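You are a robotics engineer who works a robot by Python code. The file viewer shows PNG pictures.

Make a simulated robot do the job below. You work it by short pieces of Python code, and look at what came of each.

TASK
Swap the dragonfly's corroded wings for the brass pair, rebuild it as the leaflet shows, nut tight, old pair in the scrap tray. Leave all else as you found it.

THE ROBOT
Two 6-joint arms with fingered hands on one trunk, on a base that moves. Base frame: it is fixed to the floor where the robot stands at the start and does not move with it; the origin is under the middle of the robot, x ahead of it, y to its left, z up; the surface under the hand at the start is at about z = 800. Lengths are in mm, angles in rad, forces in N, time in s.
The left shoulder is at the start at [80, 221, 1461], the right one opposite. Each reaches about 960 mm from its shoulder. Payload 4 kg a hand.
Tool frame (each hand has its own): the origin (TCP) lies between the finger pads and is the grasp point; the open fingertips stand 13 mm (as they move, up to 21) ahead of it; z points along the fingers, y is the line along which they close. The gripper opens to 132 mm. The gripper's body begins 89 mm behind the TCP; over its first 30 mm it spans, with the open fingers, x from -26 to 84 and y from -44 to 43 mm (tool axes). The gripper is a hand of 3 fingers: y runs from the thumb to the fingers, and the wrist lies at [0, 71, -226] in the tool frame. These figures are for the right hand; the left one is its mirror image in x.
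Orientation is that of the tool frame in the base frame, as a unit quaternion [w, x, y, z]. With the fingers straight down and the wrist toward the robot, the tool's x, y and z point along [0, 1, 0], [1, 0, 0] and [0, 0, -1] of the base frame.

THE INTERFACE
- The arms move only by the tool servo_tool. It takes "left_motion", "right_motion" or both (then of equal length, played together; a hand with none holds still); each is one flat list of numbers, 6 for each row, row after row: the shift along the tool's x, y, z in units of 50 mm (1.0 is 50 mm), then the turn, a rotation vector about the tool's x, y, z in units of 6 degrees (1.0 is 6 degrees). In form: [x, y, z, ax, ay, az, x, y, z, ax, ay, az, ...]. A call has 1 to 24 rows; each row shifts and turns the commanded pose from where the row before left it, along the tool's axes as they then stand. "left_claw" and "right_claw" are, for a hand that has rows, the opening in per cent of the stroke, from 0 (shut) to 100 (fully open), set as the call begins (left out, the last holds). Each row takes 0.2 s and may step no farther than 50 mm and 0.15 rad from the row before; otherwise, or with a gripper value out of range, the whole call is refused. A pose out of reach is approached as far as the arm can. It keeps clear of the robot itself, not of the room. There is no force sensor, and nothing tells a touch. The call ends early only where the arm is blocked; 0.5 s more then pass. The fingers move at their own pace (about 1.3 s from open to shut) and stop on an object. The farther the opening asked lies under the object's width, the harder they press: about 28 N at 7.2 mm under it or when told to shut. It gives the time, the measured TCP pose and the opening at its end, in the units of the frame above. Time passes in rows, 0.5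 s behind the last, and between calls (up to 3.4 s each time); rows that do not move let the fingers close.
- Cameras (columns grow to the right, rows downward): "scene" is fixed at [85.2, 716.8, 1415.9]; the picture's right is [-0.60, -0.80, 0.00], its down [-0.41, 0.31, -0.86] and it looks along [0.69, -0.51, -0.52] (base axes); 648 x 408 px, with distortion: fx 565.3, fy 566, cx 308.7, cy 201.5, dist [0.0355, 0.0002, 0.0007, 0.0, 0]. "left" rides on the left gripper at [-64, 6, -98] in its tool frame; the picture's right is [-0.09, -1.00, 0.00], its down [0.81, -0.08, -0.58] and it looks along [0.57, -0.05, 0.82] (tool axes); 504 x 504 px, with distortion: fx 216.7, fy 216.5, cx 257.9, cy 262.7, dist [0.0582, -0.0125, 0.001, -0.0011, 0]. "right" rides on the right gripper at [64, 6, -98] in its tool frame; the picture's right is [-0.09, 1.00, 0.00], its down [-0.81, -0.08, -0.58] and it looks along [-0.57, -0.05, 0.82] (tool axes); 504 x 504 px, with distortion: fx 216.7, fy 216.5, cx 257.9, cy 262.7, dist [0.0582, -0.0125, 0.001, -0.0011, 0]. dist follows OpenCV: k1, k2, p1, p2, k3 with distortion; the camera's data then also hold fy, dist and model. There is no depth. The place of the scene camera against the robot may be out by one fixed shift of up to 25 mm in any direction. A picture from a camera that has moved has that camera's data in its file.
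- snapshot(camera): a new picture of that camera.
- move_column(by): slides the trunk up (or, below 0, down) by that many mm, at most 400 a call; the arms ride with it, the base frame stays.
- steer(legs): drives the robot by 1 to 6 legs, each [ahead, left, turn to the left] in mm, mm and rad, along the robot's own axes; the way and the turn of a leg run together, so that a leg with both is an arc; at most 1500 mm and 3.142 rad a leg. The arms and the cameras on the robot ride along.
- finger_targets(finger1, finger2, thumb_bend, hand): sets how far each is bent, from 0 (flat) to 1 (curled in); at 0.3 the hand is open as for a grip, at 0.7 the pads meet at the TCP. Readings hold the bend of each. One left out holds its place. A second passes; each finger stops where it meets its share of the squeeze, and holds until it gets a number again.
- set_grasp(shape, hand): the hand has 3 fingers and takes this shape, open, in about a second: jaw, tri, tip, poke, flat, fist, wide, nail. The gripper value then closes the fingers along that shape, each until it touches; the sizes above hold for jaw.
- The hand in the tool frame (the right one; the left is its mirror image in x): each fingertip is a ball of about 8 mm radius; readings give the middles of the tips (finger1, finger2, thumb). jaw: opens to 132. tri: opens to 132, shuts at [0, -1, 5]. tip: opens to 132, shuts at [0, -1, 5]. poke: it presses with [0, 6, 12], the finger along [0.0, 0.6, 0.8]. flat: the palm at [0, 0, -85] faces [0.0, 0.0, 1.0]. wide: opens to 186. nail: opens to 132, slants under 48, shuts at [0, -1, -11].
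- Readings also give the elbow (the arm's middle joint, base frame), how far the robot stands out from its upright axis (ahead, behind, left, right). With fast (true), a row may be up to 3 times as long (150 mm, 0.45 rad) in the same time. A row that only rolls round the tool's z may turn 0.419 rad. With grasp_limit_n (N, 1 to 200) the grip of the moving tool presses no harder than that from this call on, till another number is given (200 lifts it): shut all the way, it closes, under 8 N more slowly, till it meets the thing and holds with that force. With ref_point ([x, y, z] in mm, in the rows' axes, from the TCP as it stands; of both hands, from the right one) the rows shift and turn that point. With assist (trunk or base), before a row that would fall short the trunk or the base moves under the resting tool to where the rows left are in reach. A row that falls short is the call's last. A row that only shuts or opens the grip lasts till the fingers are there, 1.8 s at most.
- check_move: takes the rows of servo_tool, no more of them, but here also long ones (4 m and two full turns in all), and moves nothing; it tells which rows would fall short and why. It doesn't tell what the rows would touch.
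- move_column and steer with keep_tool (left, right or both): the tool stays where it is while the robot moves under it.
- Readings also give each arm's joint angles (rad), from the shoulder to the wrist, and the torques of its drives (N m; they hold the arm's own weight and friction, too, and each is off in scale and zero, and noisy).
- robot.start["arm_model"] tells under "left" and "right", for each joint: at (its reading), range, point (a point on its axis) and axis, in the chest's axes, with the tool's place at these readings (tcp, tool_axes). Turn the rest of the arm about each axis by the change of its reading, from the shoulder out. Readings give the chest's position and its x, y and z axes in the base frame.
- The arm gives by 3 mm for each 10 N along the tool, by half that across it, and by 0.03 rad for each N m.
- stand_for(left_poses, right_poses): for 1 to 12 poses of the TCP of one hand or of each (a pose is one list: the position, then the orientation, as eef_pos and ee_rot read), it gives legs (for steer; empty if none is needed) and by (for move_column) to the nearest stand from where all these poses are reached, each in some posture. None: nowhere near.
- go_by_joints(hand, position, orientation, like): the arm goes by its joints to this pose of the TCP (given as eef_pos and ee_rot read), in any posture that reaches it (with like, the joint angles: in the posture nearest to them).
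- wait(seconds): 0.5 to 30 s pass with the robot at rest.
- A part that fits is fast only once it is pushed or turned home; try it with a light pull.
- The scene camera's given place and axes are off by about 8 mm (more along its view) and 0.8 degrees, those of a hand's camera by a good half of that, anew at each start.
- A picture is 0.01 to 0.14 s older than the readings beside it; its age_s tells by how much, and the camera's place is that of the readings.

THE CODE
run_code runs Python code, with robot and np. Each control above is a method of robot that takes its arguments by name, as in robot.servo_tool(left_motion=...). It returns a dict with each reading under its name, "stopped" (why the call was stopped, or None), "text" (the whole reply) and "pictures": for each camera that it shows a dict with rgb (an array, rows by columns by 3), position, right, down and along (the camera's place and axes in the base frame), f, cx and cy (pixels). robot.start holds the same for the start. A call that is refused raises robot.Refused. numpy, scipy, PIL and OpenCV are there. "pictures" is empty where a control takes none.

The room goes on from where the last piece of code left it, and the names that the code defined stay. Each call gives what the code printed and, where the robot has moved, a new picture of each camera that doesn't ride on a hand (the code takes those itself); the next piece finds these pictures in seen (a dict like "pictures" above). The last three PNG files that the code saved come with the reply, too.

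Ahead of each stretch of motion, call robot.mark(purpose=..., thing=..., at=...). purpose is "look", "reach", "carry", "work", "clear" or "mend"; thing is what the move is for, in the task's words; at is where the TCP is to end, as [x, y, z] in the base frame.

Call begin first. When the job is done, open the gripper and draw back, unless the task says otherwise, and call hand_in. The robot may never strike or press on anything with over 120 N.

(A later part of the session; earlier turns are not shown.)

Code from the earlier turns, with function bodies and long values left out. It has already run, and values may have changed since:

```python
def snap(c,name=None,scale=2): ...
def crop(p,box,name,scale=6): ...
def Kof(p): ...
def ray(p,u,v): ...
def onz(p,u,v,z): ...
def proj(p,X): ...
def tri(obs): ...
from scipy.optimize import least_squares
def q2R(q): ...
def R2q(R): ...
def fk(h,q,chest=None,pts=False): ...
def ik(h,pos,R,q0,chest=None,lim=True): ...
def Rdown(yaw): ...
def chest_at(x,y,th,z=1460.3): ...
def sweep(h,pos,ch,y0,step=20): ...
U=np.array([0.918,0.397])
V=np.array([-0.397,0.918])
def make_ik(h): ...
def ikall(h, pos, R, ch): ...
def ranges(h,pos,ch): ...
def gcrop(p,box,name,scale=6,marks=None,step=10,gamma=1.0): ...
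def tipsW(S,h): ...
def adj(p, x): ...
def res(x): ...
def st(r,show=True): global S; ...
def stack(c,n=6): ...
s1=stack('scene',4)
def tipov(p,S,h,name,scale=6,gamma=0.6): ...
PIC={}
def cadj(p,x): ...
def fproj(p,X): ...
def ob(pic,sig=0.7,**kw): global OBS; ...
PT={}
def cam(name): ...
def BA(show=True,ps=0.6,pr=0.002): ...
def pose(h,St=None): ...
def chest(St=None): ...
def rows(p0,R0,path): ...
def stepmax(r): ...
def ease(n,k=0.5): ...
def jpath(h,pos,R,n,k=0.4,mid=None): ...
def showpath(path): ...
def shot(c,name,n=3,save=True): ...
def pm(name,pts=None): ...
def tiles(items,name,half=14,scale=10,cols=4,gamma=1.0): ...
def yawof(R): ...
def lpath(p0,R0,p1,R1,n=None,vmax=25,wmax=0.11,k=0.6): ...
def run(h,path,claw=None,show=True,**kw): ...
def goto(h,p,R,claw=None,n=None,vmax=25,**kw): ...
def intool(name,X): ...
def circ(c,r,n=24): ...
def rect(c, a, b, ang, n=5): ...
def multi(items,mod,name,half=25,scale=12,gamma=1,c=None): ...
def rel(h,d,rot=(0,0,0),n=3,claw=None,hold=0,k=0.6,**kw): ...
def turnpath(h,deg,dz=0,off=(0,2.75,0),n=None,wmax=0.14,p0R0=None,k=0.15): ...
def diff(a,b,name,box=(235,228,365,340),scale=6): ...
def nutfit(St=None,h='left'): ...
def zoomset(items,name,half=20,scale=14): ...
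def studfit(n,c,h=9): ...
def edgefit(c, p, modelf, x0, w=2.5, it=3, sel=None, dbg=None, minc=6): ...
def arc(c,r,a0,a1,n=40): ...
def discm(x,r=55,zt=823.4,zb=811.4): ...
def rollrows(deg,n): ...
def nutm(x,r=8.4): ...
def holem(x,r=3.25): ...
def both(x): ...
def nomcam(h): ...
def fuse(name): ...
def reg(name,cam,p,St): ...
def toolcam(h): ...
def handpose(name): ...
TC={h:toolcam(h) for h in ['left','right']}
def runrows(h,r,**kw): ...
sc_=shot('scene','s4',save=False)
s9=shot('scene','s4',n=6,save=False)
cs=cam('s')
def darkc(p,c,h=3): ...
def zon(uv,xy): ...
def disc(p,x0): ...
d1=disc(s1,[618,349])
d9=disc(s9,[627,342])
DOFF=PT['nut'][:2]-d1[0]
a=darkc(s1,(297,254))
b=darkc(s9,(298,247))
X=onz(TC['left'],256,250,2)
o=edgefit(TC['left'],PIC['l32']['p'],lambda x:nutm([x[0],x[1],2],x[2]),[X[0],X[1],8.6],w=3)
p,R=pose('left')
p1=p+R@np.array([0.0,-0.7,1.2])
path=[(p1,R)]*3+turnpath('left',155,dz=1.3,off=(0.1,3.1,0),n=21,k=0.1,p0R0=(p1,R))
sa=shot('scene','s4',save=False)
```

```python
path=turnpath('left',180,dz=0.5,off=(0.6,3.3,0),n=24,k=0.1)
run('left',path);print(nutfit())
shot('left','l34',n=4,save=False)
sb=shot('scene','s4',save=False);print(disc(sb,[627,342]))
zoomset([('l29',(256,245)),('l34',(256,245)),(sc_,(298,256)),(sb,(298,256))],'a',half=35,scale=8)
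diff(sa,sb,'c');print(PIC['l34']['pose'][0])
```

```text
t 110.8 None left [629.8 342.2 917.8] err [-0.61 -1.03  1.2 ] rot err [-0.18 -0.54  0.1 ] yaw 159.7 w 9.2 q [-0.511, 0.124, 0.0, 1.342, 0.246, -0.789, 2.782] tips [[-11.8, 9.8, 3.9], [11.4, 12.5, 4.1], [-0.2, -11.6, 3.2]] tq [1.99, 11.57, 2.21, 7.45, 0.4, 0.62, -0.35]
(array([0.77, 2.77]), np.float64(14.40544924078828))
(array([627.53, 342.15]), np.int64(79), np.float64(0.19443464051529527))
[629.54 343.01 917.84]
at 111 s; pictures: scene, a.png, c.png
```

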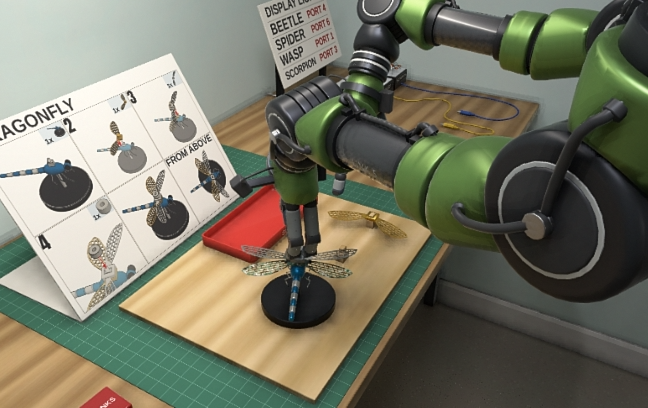

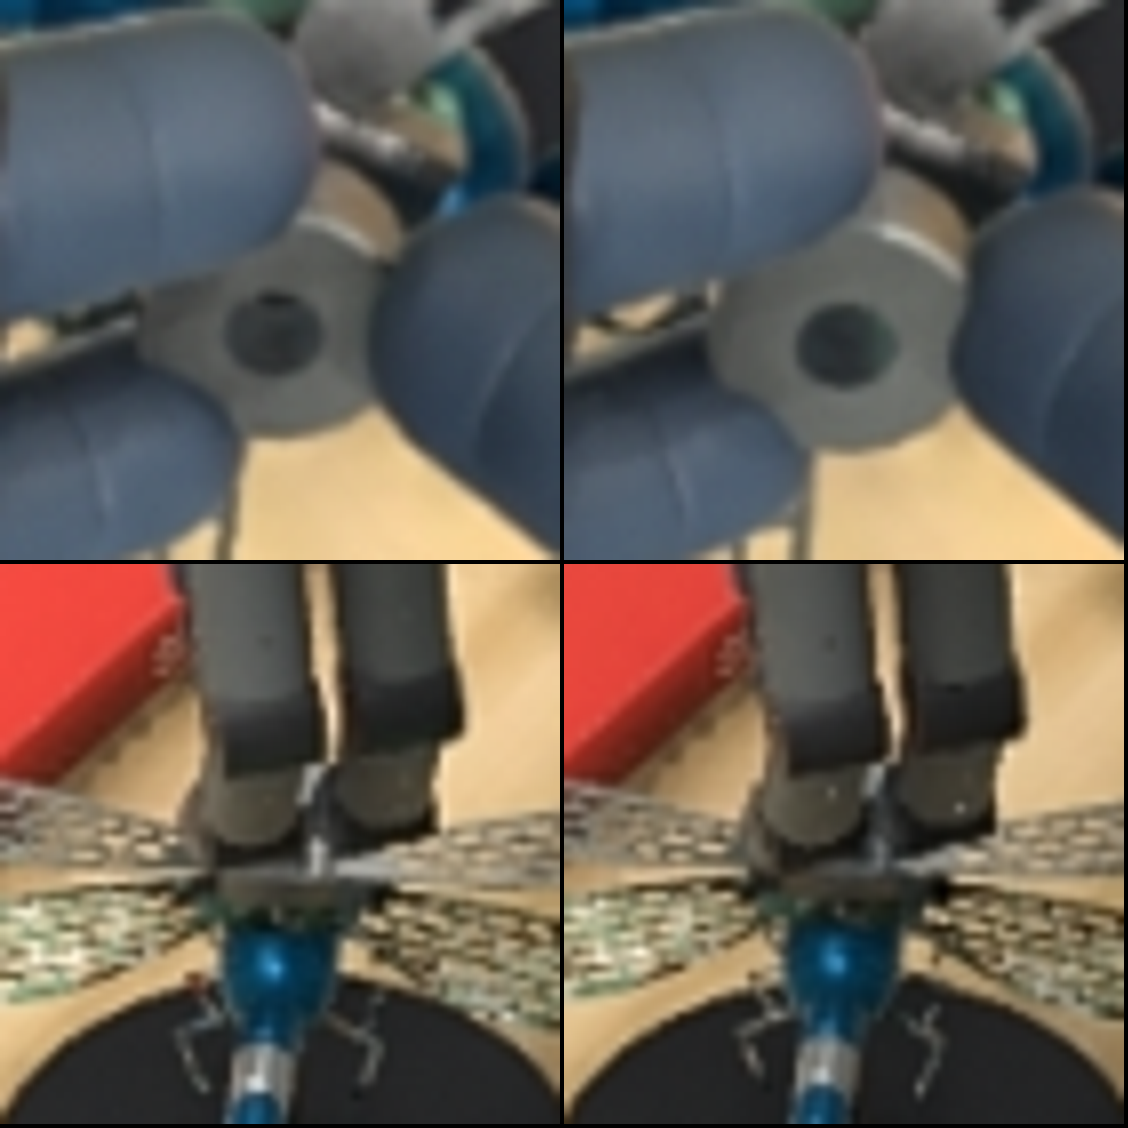

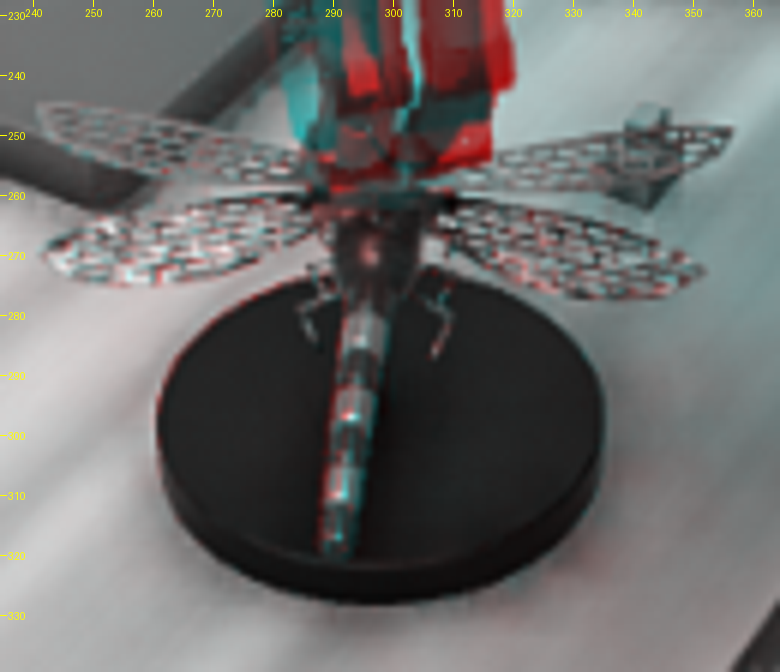

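```python
r=[0]*6+[0.6/50,3.0/50,-3/50,0,0,0]+rollrows(-335,20)+[0,-2.9/50,0,0,0,0]
st(robot.servo_tool(left_motion=r,left_claw=30));print(S['left_joint torques'])
shot('left','l35',n=4,save=False)
s9=shot('scene','s4',n=6,save=False);d9=disc(s9,[627,342]);b=darkc(s9,(297,246));print(d9,b,zon(b,d9[0]+DOFF))
zoomset([('l31',(256,245)),('l35',(256,245)),(s1,(298,255)),(s9,(298,255))],'a',half=35,scale=8)
print(PIC['l35']['pose'][0])
```

```text
t 116.9 stopped None base [156.3, 175.2, 0.408] chest [159.8, 180.1, 1583.7]
left [629.5, 344.8, 921.7] yaw -175.5 z [0.002, -0.015, -1.0] w 41.0 jaw q [-0.579, 0.122, 0.0, 1.358, -0.201, -0.805, -2.801]
right [696.5, 167.5, 958.3] yaw -66.8 z [-0.0, 0.002, -1.0] w 131.8 jaw q [0.183, 0.093, 0.0, 1.503, 0.693, -1.702, 1.452]
[1.45, 10.17, 1.94, 6.66, 0.41, 0.16, -0.09]
(array([627.51, 342.14]), np.int64(77), np.float64(0.197818171125221)) [297.08 246.32] (np.float64(917.4249636909774), array([-0.04,  0.  ]))
[629.43 345.21 921.97]
at 117 s; pictures: scene, a.png
```

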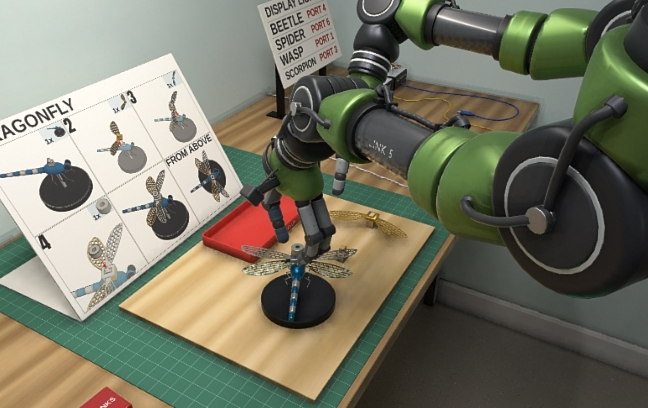

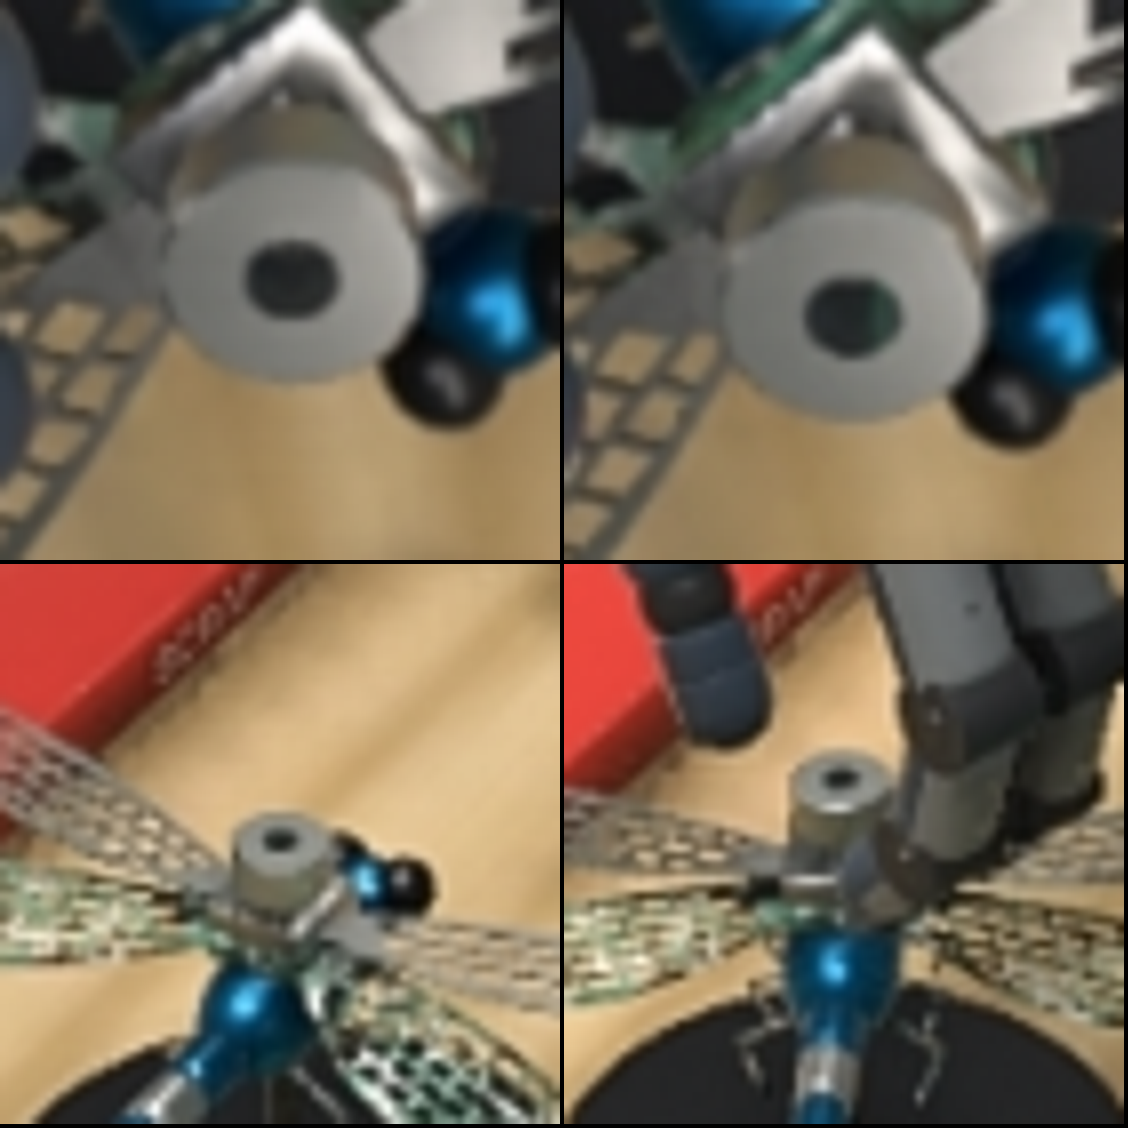

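```python
X=onz(TC['left'],256.6,249.1,5.4);o=edgefit(TC['left'],PIC['l35']['p'],lambda x:nutm([x[0],x[1],5.4],x[2]),[X[0],X[1],8.6],w=1.8);print(o)
rel('left',[o[0][0],o[0][1]-3.0,4.3],n=2,claw=16,hold=1)
shot('left','l36',save=False)
z=PIC['l36']['pose'][0][2]-916.6
X=onz(TC['left'],256,251,z);o=edgefit(TC['left'],PIC['l36']['p'],lambda x:nutm([x[0],x[1],z],x[2]),[X[0],X[1],8.6],w=3);print(z,o,PIC['l36']['pose'][0])
zoomset([('l32',(256,251)),('l36',(256,251))],'a',half=45,scale=6)
```

```text
(array([1.58, 2.4 , 8.7 ]), np.int64(34), np.float64(0.1243142261621555))
t 118.0 None left [630.6 341.9 916.6] err [ 0.37 -1.31 -0.83] rot err [-0.08  0.08 -0.  ] yaw -175.5 w 22.5 q [-0.585, 0.129, 0.0, 1.335, -0.209, -0.791, -2.789] tips [[-12.4, 16.1, 4.4], [13.0, 15.2, 3.3], [0.1, -14.8, 2.4]] tq [1.66, 10.14, 1.55, 6.27, 0.17, 0.33, -0.13]
-0.14554238176890522 (array([-0.58,  3.26,  8.61]), np.int64(36), np.float64(0.18532246287198068)) [629.91 343.27 916.45]
at 118 s; pictures: scene, a.png
```

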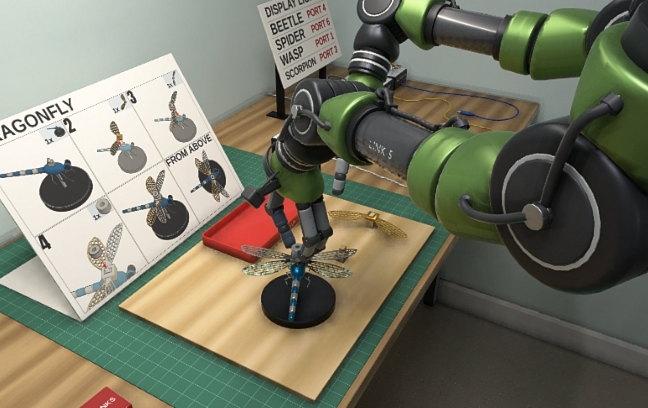

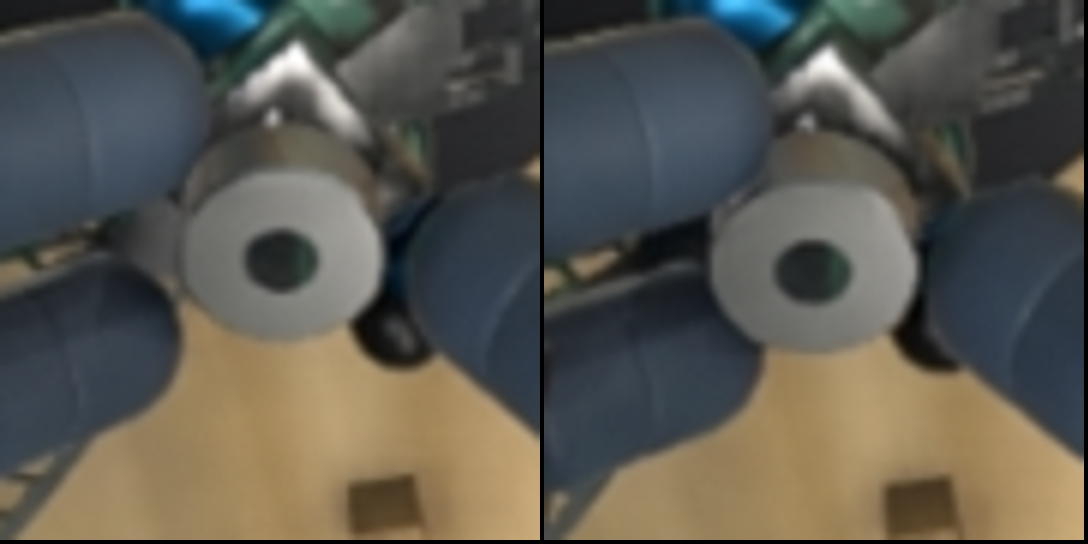

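```python
p,R=pose('left');p1=p+R@np.array([0.0,0.1,-0.6])
path=[(p1,R)]*3+turnpath('left',155,dz=1.5,off=(0.1,3.1,0),n=21,k=0.1,p0R0=(p1,R))
run('left',path,claw=2);print(nutfit())
shot('left','l37',n=4,save=False)
sa=shot('scene','s4',save=False);print(disc(sa,[627,342]))
zoomset([('l33',(256,251)),('l37',(256,251)),(s9,(298,256)),(sa,(298,256))],'a',half=25,scale=11)
diff(s9,sa,'c');print(PIC['l37']['pose'][0])
```

```text
t 123.7 None left [622.6 343.7 918.5] err [-1.88  1.14 -0.2 ] rot err [0.31 0.24 0.18] yaw -20.4 w 13.9 q [-0.59, 0.609, 0.0, 0.613, -0.134, -1.909, -0.166] tips [[-11.7, 13.2, 3.8], [12.2, 9.0, 2.9], [0.0, -11.1, 1.6]] tq [0.05, 18.04, 0.83, 6.34, 0.33, -0.89, -0.24]
(array([-1.12,  3.33]), np.float64(14.472621308206346))
(array([627.42, 340.48]), np.int64(80), np.float64(0.30481806831240776))
[622.55 343.78 918.71]
at 124 s; pictures: scene, a.png, c.png
```

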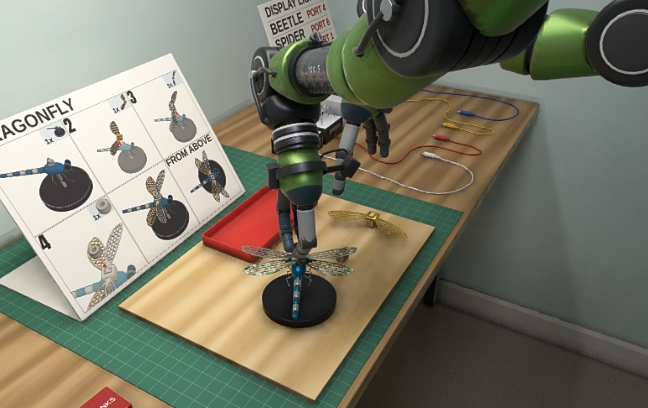

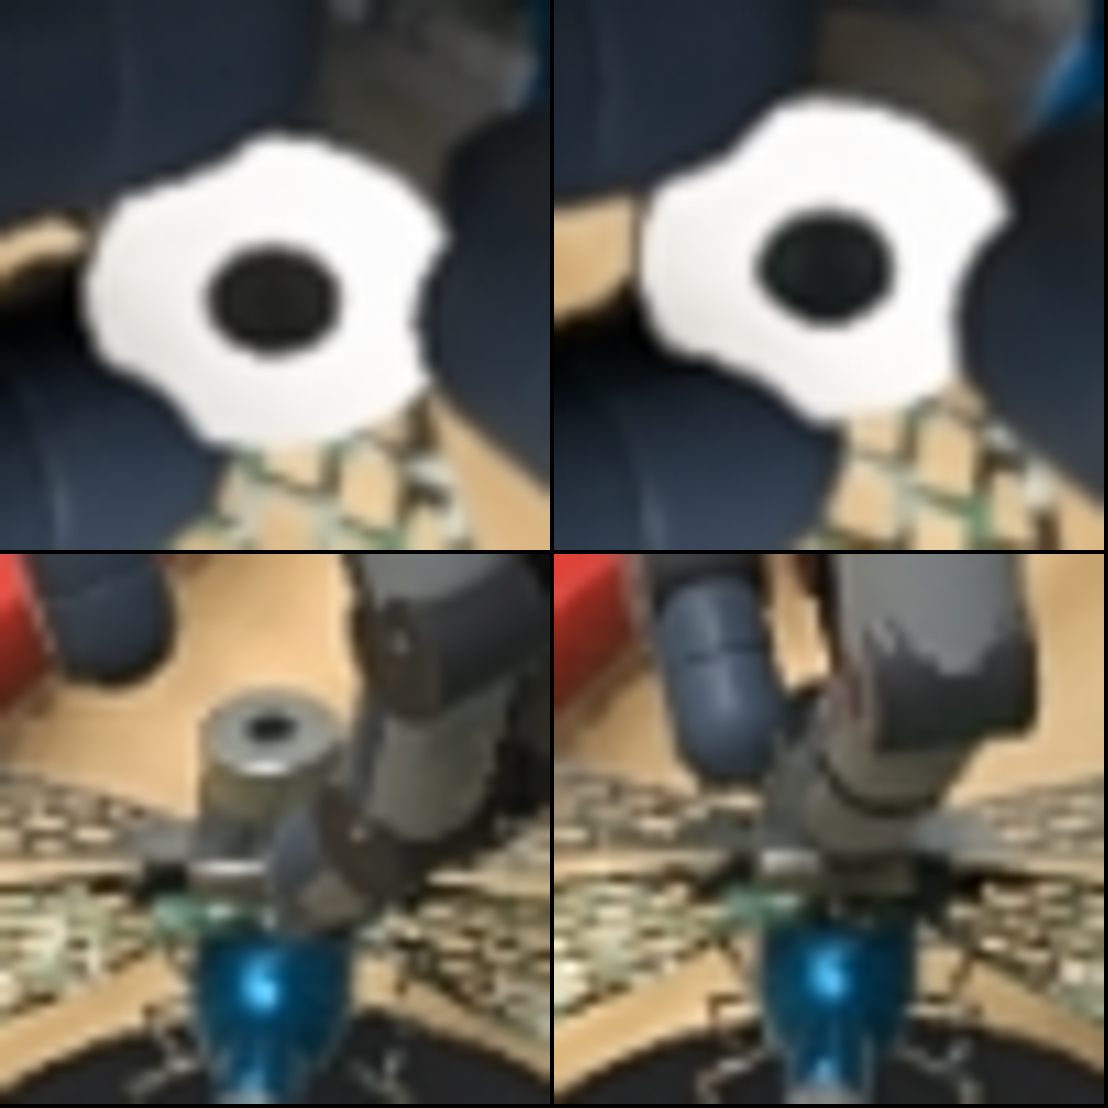

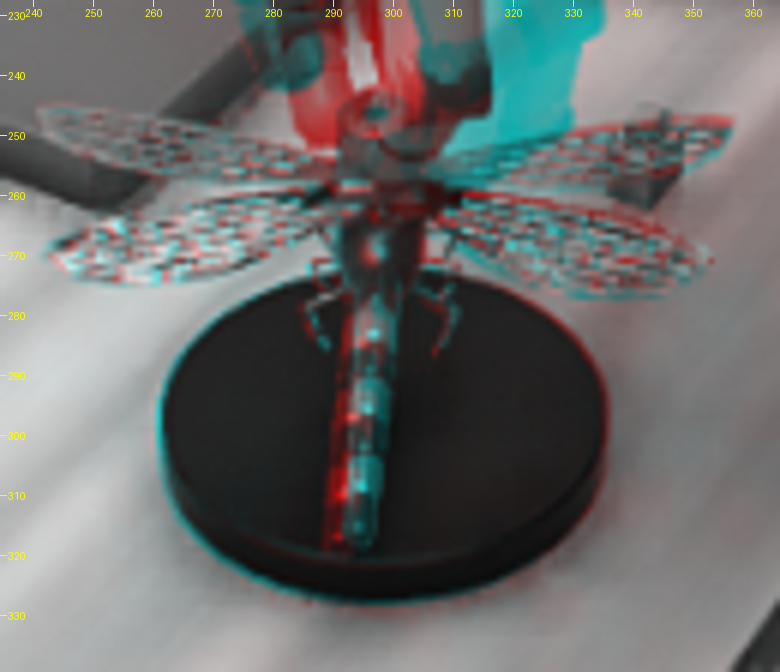

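```python
path=turnpath('left',180,dz=0.4,off=(-0.7,3.3,0),n=24,k=0.1)
run('left',path);print(nutfit())
shot('left','l38',n=4,save=False)
sb=shot('scene','s4',save=False);print(disc(sb,[627,342]))
zoomset([('l34',(256,245)),('l38',(256,245)),(sc_,(298,256)),(sb,(298,256))],'a',half=35,scale=8)
diff(sa,sb,'c');print(PIC['l38']['pose'][0])
```

```text
t 129.0 None left [630.3 340.  920.2] err [ 2.   -0.09  1.3 ] rot err [-0.22 -0.29  0.  ] yaw 159.6 w 12.0 q [-0.515, 0.126, 0.0, 1.351, 0.25, -0.799, 2.787] tips [[-11.7, 13.2, 3.8], [11.8, 9.6, 4.0], [0.0, -11.1, 1.6]] tq [0.38, 10.93, 1.71, 6.13, 0.26, 0.39, -0.06]
(array([-1.19,  3.29]), np.float64(14.442032646076129))
(array([625.99, 339.91]), np.int64(78), np.float64(0.15076689670168752))
[629.54 340.02 920.63]
at 129 s; pictures: scene, a.png, c.png
```

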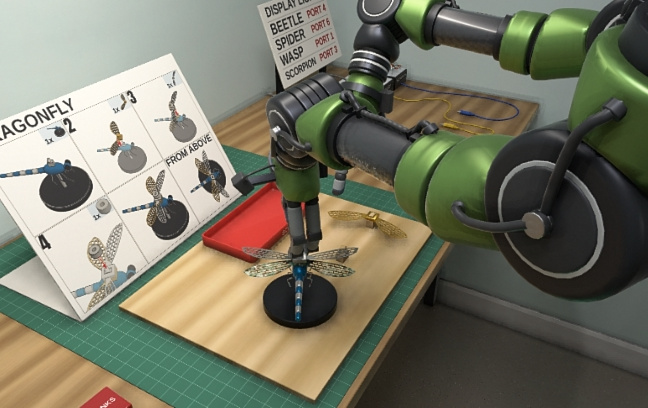

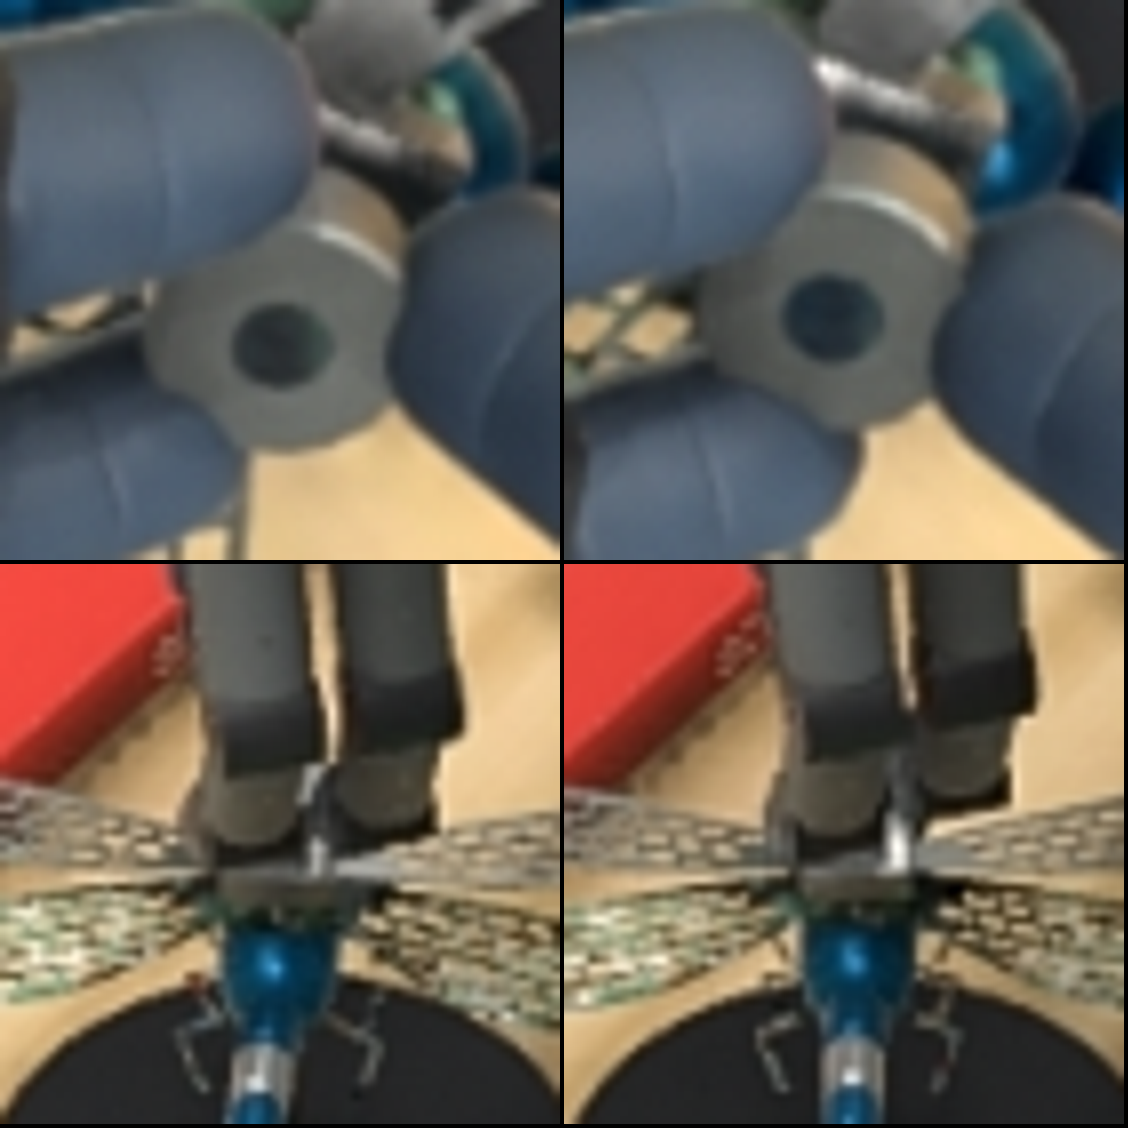

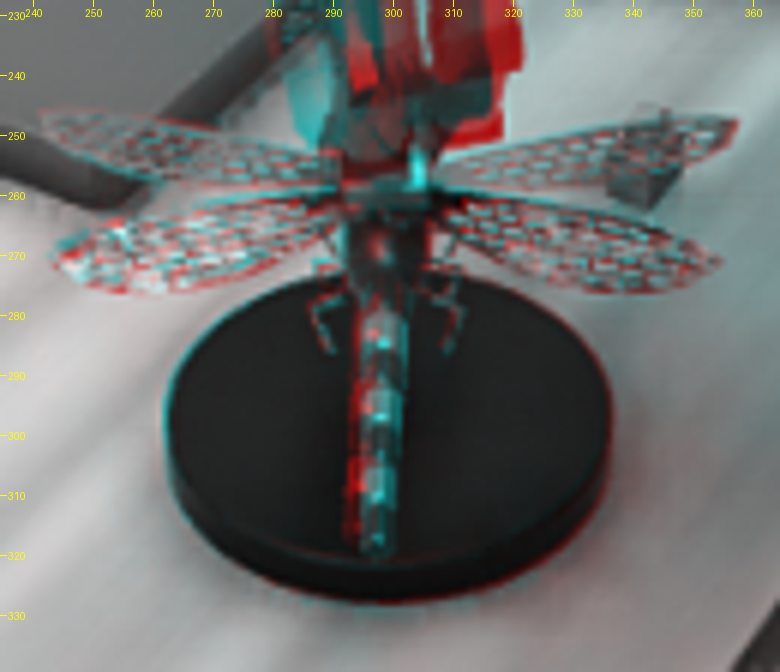

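```python
robot.mark(purpose='carry',thing="the dragonfly's nut",at=[630,340,925])
rel('left',[0,0,-5],n=3);print(nutfit())
shot('left','l39',n=4,save=False)
sc_=shot('scene','s4',save=False);print(disc(sc_,[626,340]))
zoomset([('l38',(256,245)),('l39',(256,245)),(sb,(298,256)),(sc_,(298,256))],'a',half=35,scale=8)
diff(sb,sc_,'c');print(PIC['l39']['pose'][0])
```

```text
t 130.0 None left [629.2 340.1 923.5] err [-1.09 -0.02 -1.7 ] rot err [0. 0. 0.] yaw 159.6 w 12.0 q [-0.515, 0.12, 0.0, 1.367, 0.248, -0.812, 2.789] tips [[-11.7, 13.2, 3.8], [11.8, 9.6, 4.0], [0.0, -11.1, 1.6]] tq [1.89, 9.95, 0.61, 5.68, 0.47, 0.14, -0.21]
(array([-1.19,  3.29]), np.float64(14.442032646076129))
(array([625.97, 339.89]), np.int64(78), np.float64(0.15038437950799505))
[628.66 340.16 924.03]
at 130 s; pictures: scene, a.png, c.png
```

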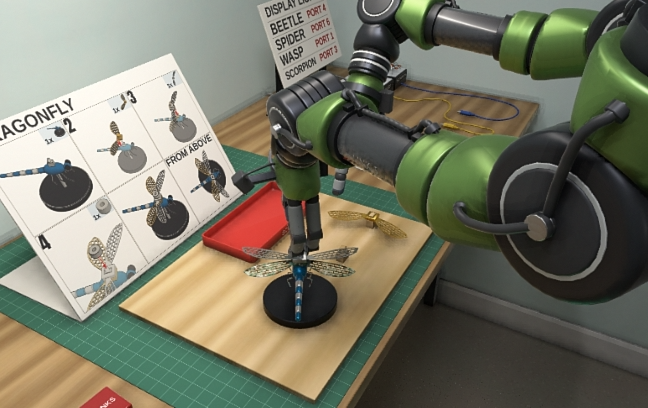

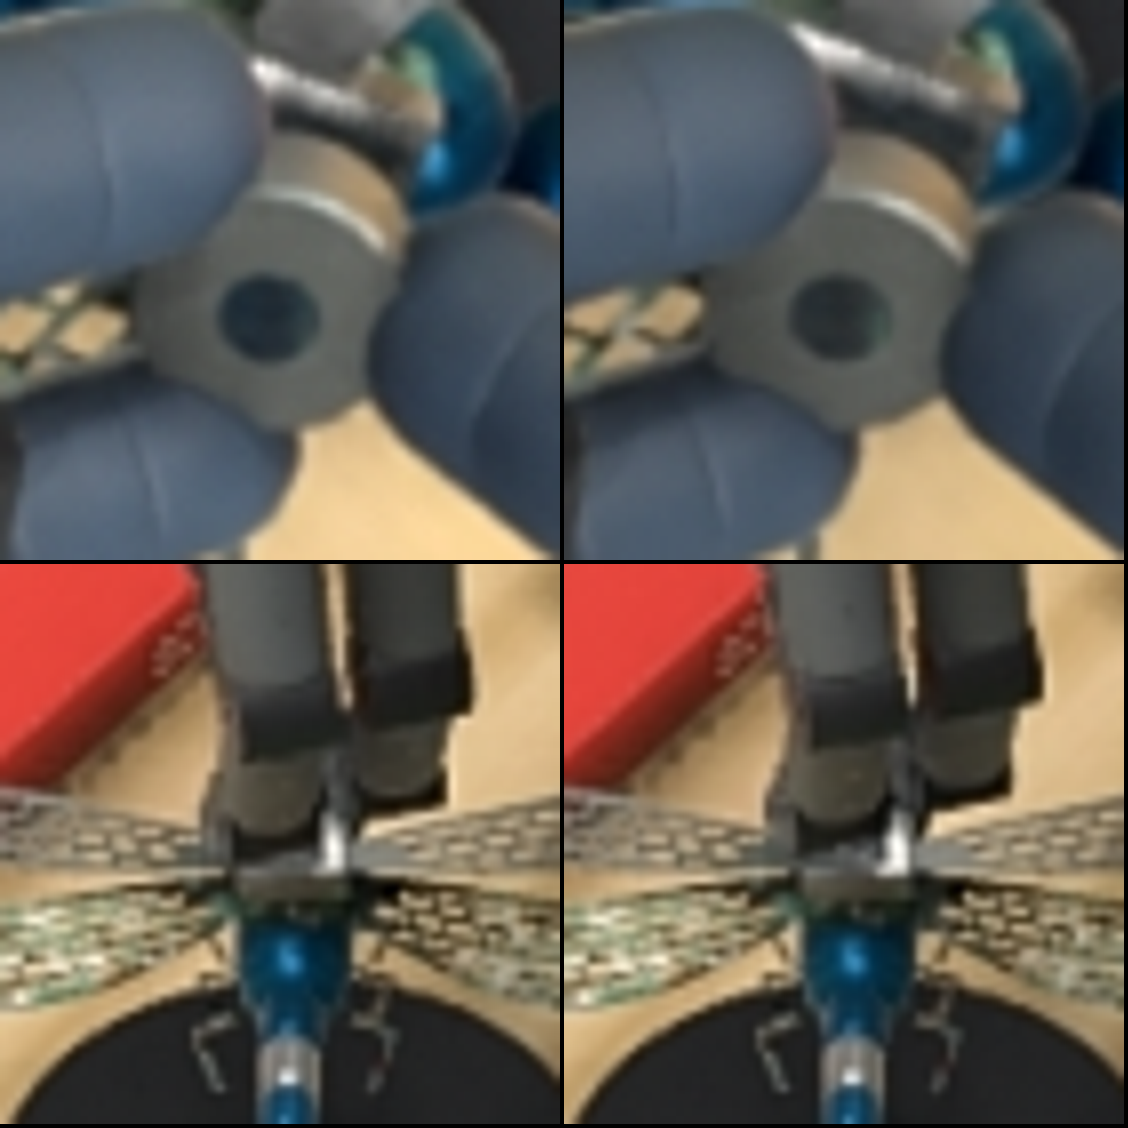

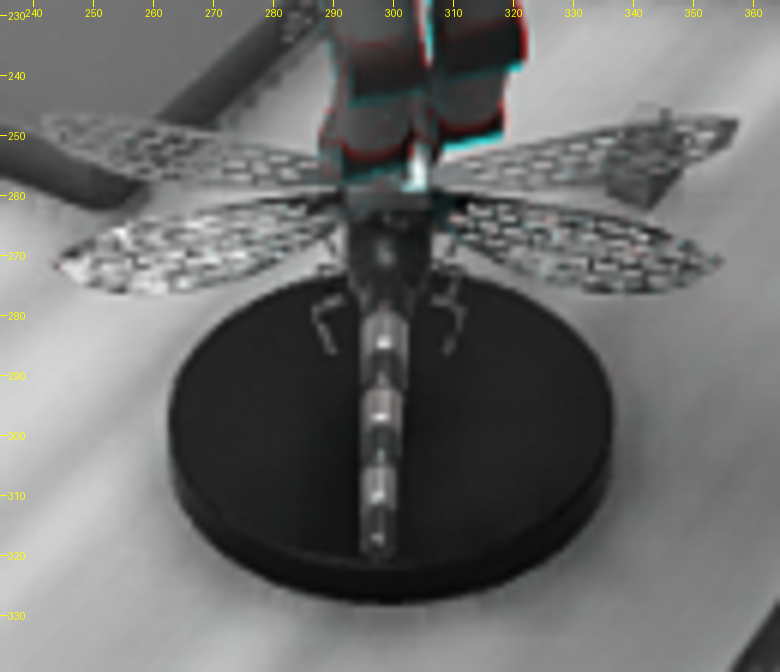

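```python
def segdist(a,b,c,d):
    t=np.linspace(0,1,25)[:,None];return np.linalg.norm((a+(b-a)*t)[:,None]-(c+(d-c)*t)[None],axis=2).min()
def clear(h,pos,R,tg):
    sol=ikall(h,np.array(pos,float),R,chest())
    if not sol: return None
    q=min(sol,key=lambda q:np.abs(q-S[h+'_joint angles']).sum());P=fk(h,q,chest(),pts=True)
    segs=[(P[1],P[3],100),(P[3],P[4],90),(P[4],P[5],60),(P[5],P[7]-R[:,2]*90,65),(P[7]-R[:,2]*90,P[7],40)]
    return q.round(2).tolist(),[round(min(segdist(a,b,cs['position'],np.array(t,float))-r for a,b,r in segs)) for t in tg]
tg=[[625,340,900],[670,221,835],[714,115,835],[838,263,820]]
for pos,y in [([629,340,950],160),([600,600,1000],160),([620,620,1080],160),([560,720,1000],160),([600,700,1050],160),([500,800,1000],160),([640,600,1150],160)]:
    print(pos,clear('left',pos,Rdown(y),tg))
print(ranges('right',[625,340,904],chest()),ranges('right',[625,340,960],chest()),ranges('right',[670,221,840],chest()),ranges('right',[714,115,838],chest()))
gcrop(sc_,(235,228,365,340),'a',9)
```

```text
[629, 340, 950] ([-0.51, 0.12, 0.0, 1.44, 0.21, -0.89, 2.82], [1, 22, -8, 3])
[600, 600, 1000] ([0.09, 0.18, 0.0, 1.51, 0.54, -1.23, 2.23], [-46, -63, -74, -36])
[620, 620, 1080] ([0.11, 0.27, 0.0, 1.61, 0.52, -1.42, 2.32], [-28, -37, -62, -45])
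[560, 720, 1000] ([0.35, 0.29, 0.0, 1.36, 0.63, -1.34, 1.98], [-76, -79, -83, -71])
[600, 700, 1050] ([0.27, 0.34, 0.0, 1.43, 0.59, -1.4, 2.13], [-49, -55, -71, -62])
[500, 800, 1000] ([0.55, 0.35, 0.0, 1.27, 0.68, -1.44, 1.81], [-85, -81, -74, -63])
[640, 600, 1150] ([0.05, 0.35, 0.0, 1.72, 0.49, -1.55, 2.45], [-3, -21, -47, -15])
[[-180, -140], [-125, 175]] [[-180, -140], [-125, -5], [100, 175]] [[-180, -155], [-140, 175]] [[-180, -170], [-160, 175]]
at 130 s; pictures: a.png
```

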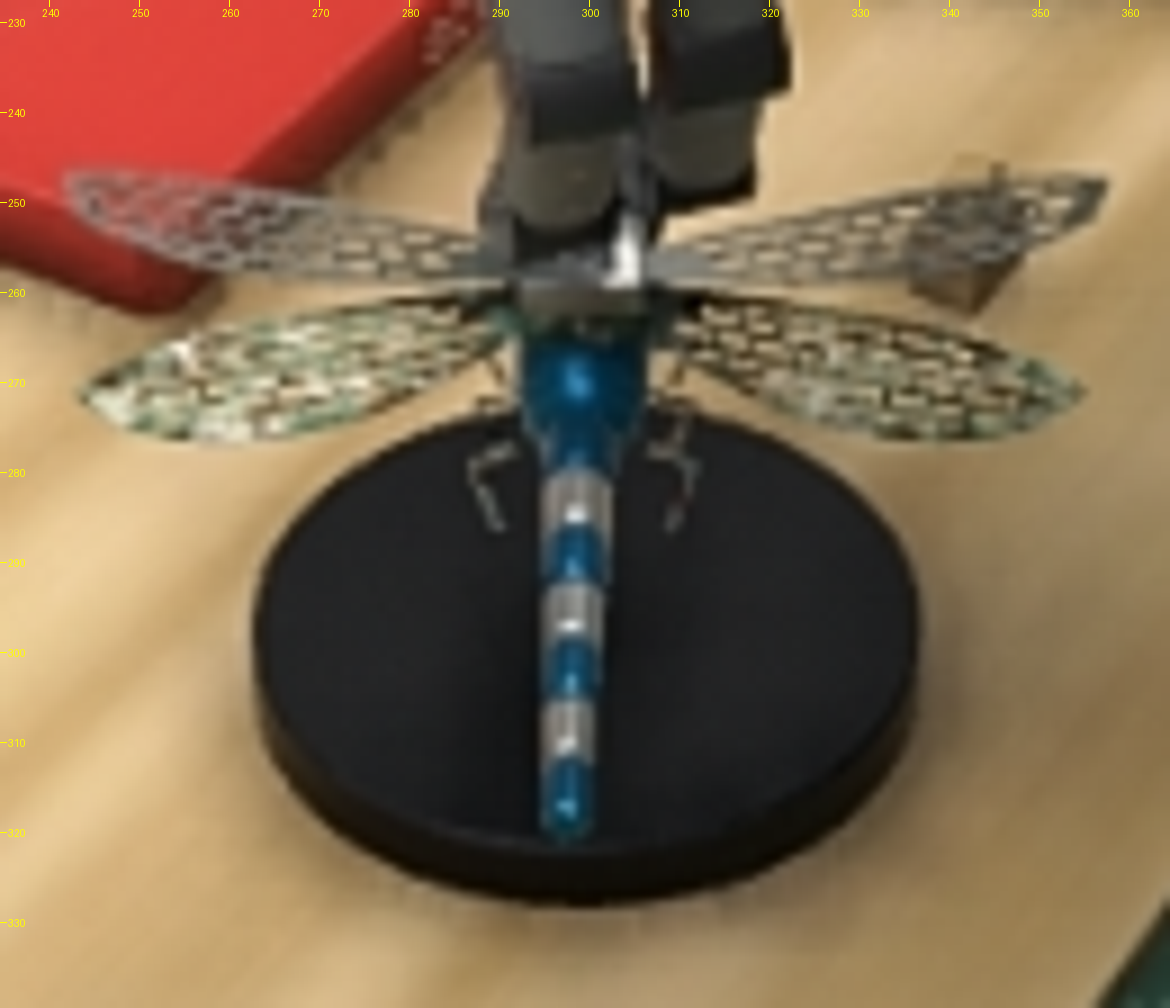

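```python
def caps(h,pos,R,ch=None):
    ch=ch or chest();sol=ikall(h,np.array(pos,float),R,ch)
    if not sol: return None
    q=min(sol,key=lambda q:np.abs(q-S[h+'_joint angles']).sum());P=fk(h,q,ch,pts=True);sx=1 if h=='right' else -1
    return [(P[1],P[3],100),(P[3],P[4],90),(P[4],P[5],65),(P[5],P[7]-R[:,2]*90,65),(P[7]-R[:,2]*90,P[7],45),(P[7]-R[:,2]*100,P[7]+R@np.array([70*sx,6,-105]),30)]
RC=[caps('right',[625,340,904],Rdown(-33)),caps('right',[625,340,960],Rdown(-33)),caps('right',[810,255,900],Rdown(-140))]
print([r is not None for r in RC]);RC=[r for r in RC if r]
res_=[]
for x in range(560,860,40):
  for y in range(440,800,40):
    for z in range(1000,1300,50):
        c=caps('left',[x,y,z],Rdown(160))
        if not c: continue
        v=[min(segdist(a,b,cs['position'],np.array(t,float))-r for a,b,r in c) for t in tg[:3]]
        if min(v)<10: continue
        dr=min(segdist(a,b,a2,b2)-r-r2 for rc in RC for a,b,r in c for a2,b2,r2 in rc)
        res_.append((np.linalg.norm(np.array([x,y,z])-[629,340,924]).round(),x,y,z,np.round(v).tolist(),round(dr)))
for r in sorted(res_)[:25]: print(r)
print(tri([(cs,170,53),(cam('r1'),504,200)]))
```

```text
[True, True, True]
(np.float64(181.0), 760, 440, 1000, [57.0, 40.0, 11.0], 9)
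(np.float64(212.0), 800, 440, 1000, [94.0, 83.0, 59.0], 35)
(np.float64(234.0), 800, 480, 1000, [91.0, 84.0, 62.0], 62)
(np.float64(235.0), 760, 520, 1000, [44.0, 32.0, 11.0], 62)
(np.float64(235.0), 800, 440, 1050, [84.0, 72.0, 47.0], 43)
(np.float64(241.0), 760, 440, 1100, [57.0, 40.0, 11.0], 28)
(np.float64(254.0), 800, 480, 1050, [79.0, 70.0, 47.0], 79)
(np.float64(260.0), 800, 520, 1000, [96.0, 90.0, 73.0], 88)
(np.float64(265.0), 800, 440, 1100, [83.0, 71.0, 46.0], 49)
(np.float64(265.0), 840, 440, 1050, [141.0, 134.0, 113.0], 56)
(np.float64(267.0), 760, 560, 1000, [43.0, 36.0, 17.0], 95)
(np.float64(278.0), 800, 520, 1050, [78.0, 71.0, 53.0], 101)
(np.float64(280.0), 760, 440, 1150, [62.0, 46.0, 19.0], 37)
(np.float64(283.0), 800, 480, 1100, [78.0, 68.0, 45.0], 82)
(np.float64(283.0), 840, 480, 1050, [143.0, 138.0, 120.0], 86)
(np.float64(289.0), 800, 560, 1000, [111.0, 110.0, 95.0], 117)
(np.float64(292.0), 840, 440, 1100, [128.0, 120.0, 98.0], 74)
(np.float64(296.0), 760, 480, 1150, [54.0, 40.0, 15.0], 71)
(np.float64(301.0), 760, 600, 1000, [50.0, 48.0, 31.0], 131)
(np.float64(301.0), 800, 440, 1150, [88.0, 77.0, 53.0], 58)
(np.float64(304.0), 800, 520, 1100, [76.0, 68.0, 49.0], 110)
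(np.float64(305.0), 840, 520, 1050, [158.0, 155.0, 139.0], 119)
(np.float64(306.0), 800, 560, 1050, [83.0, 79.0, 63.0], 129)
(np.float64(308.0), 840, 480, 1100, [126.0, 120.0, 101.0], 101)
(np.float64(311.0), 760, 560, 1100, [39.0, 30.0, 10.0], 117)
(array([ 783.1 ,  457.76, 1195.34]), [np.float64(34.99357942549779), np.float64(34.99357942549775)])
at 130 s; pictures: none, as the robot has not moved
```

```python
o,d=ray(cs,170,53);t=(-173-o[:2]@V)/(d[:2]@V);X=o+t*d;print('leaflet top',X,X[:2]@U)
robot.mark(purpose='carry',thing="the dragonfly's nut",at=[770,560,1010])
rel('left',[0,0,-32],n=3);print(nutfit())
shot('left','l40',n=4)
s10=shot('scene','s4',n=6,save=False)
gcrop(PIC['l40']['p'],(215,175,315,275),'a',10,step=5,gamma=0.8)
gcrop(s10,(275,220,325,280),'b',16,step=5,gamma=0.8)
print(PIC['l40']['pose'][0])
```

```text
leaflet top [1105.84  289.78 1064.57] 1130.2024991982514
t 130.9 None left [628.2 341.  955.3] err [-0.91  0.1  -0.19] rot err [0. 0. 0.] yaw 159.6 w 11.9 q [-0.515, 0.106, 0.0, 1.475, 0.229, -0.902, 2.819] tips [[-11.7, 13.2, 3.8], [11.8, 9.6, 4.0], [0.0, -11.1, 1.6]] tq [1.72, 10.44, 2.68, 6.45, 0.38, 0.2, -0.02]
(array([-1.19,  3.29]), np.float64(14.442032646076129))
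[628.27 340.05 955.13]
at 131 s; pictures: scene, l40.png, a.png, b.png
```

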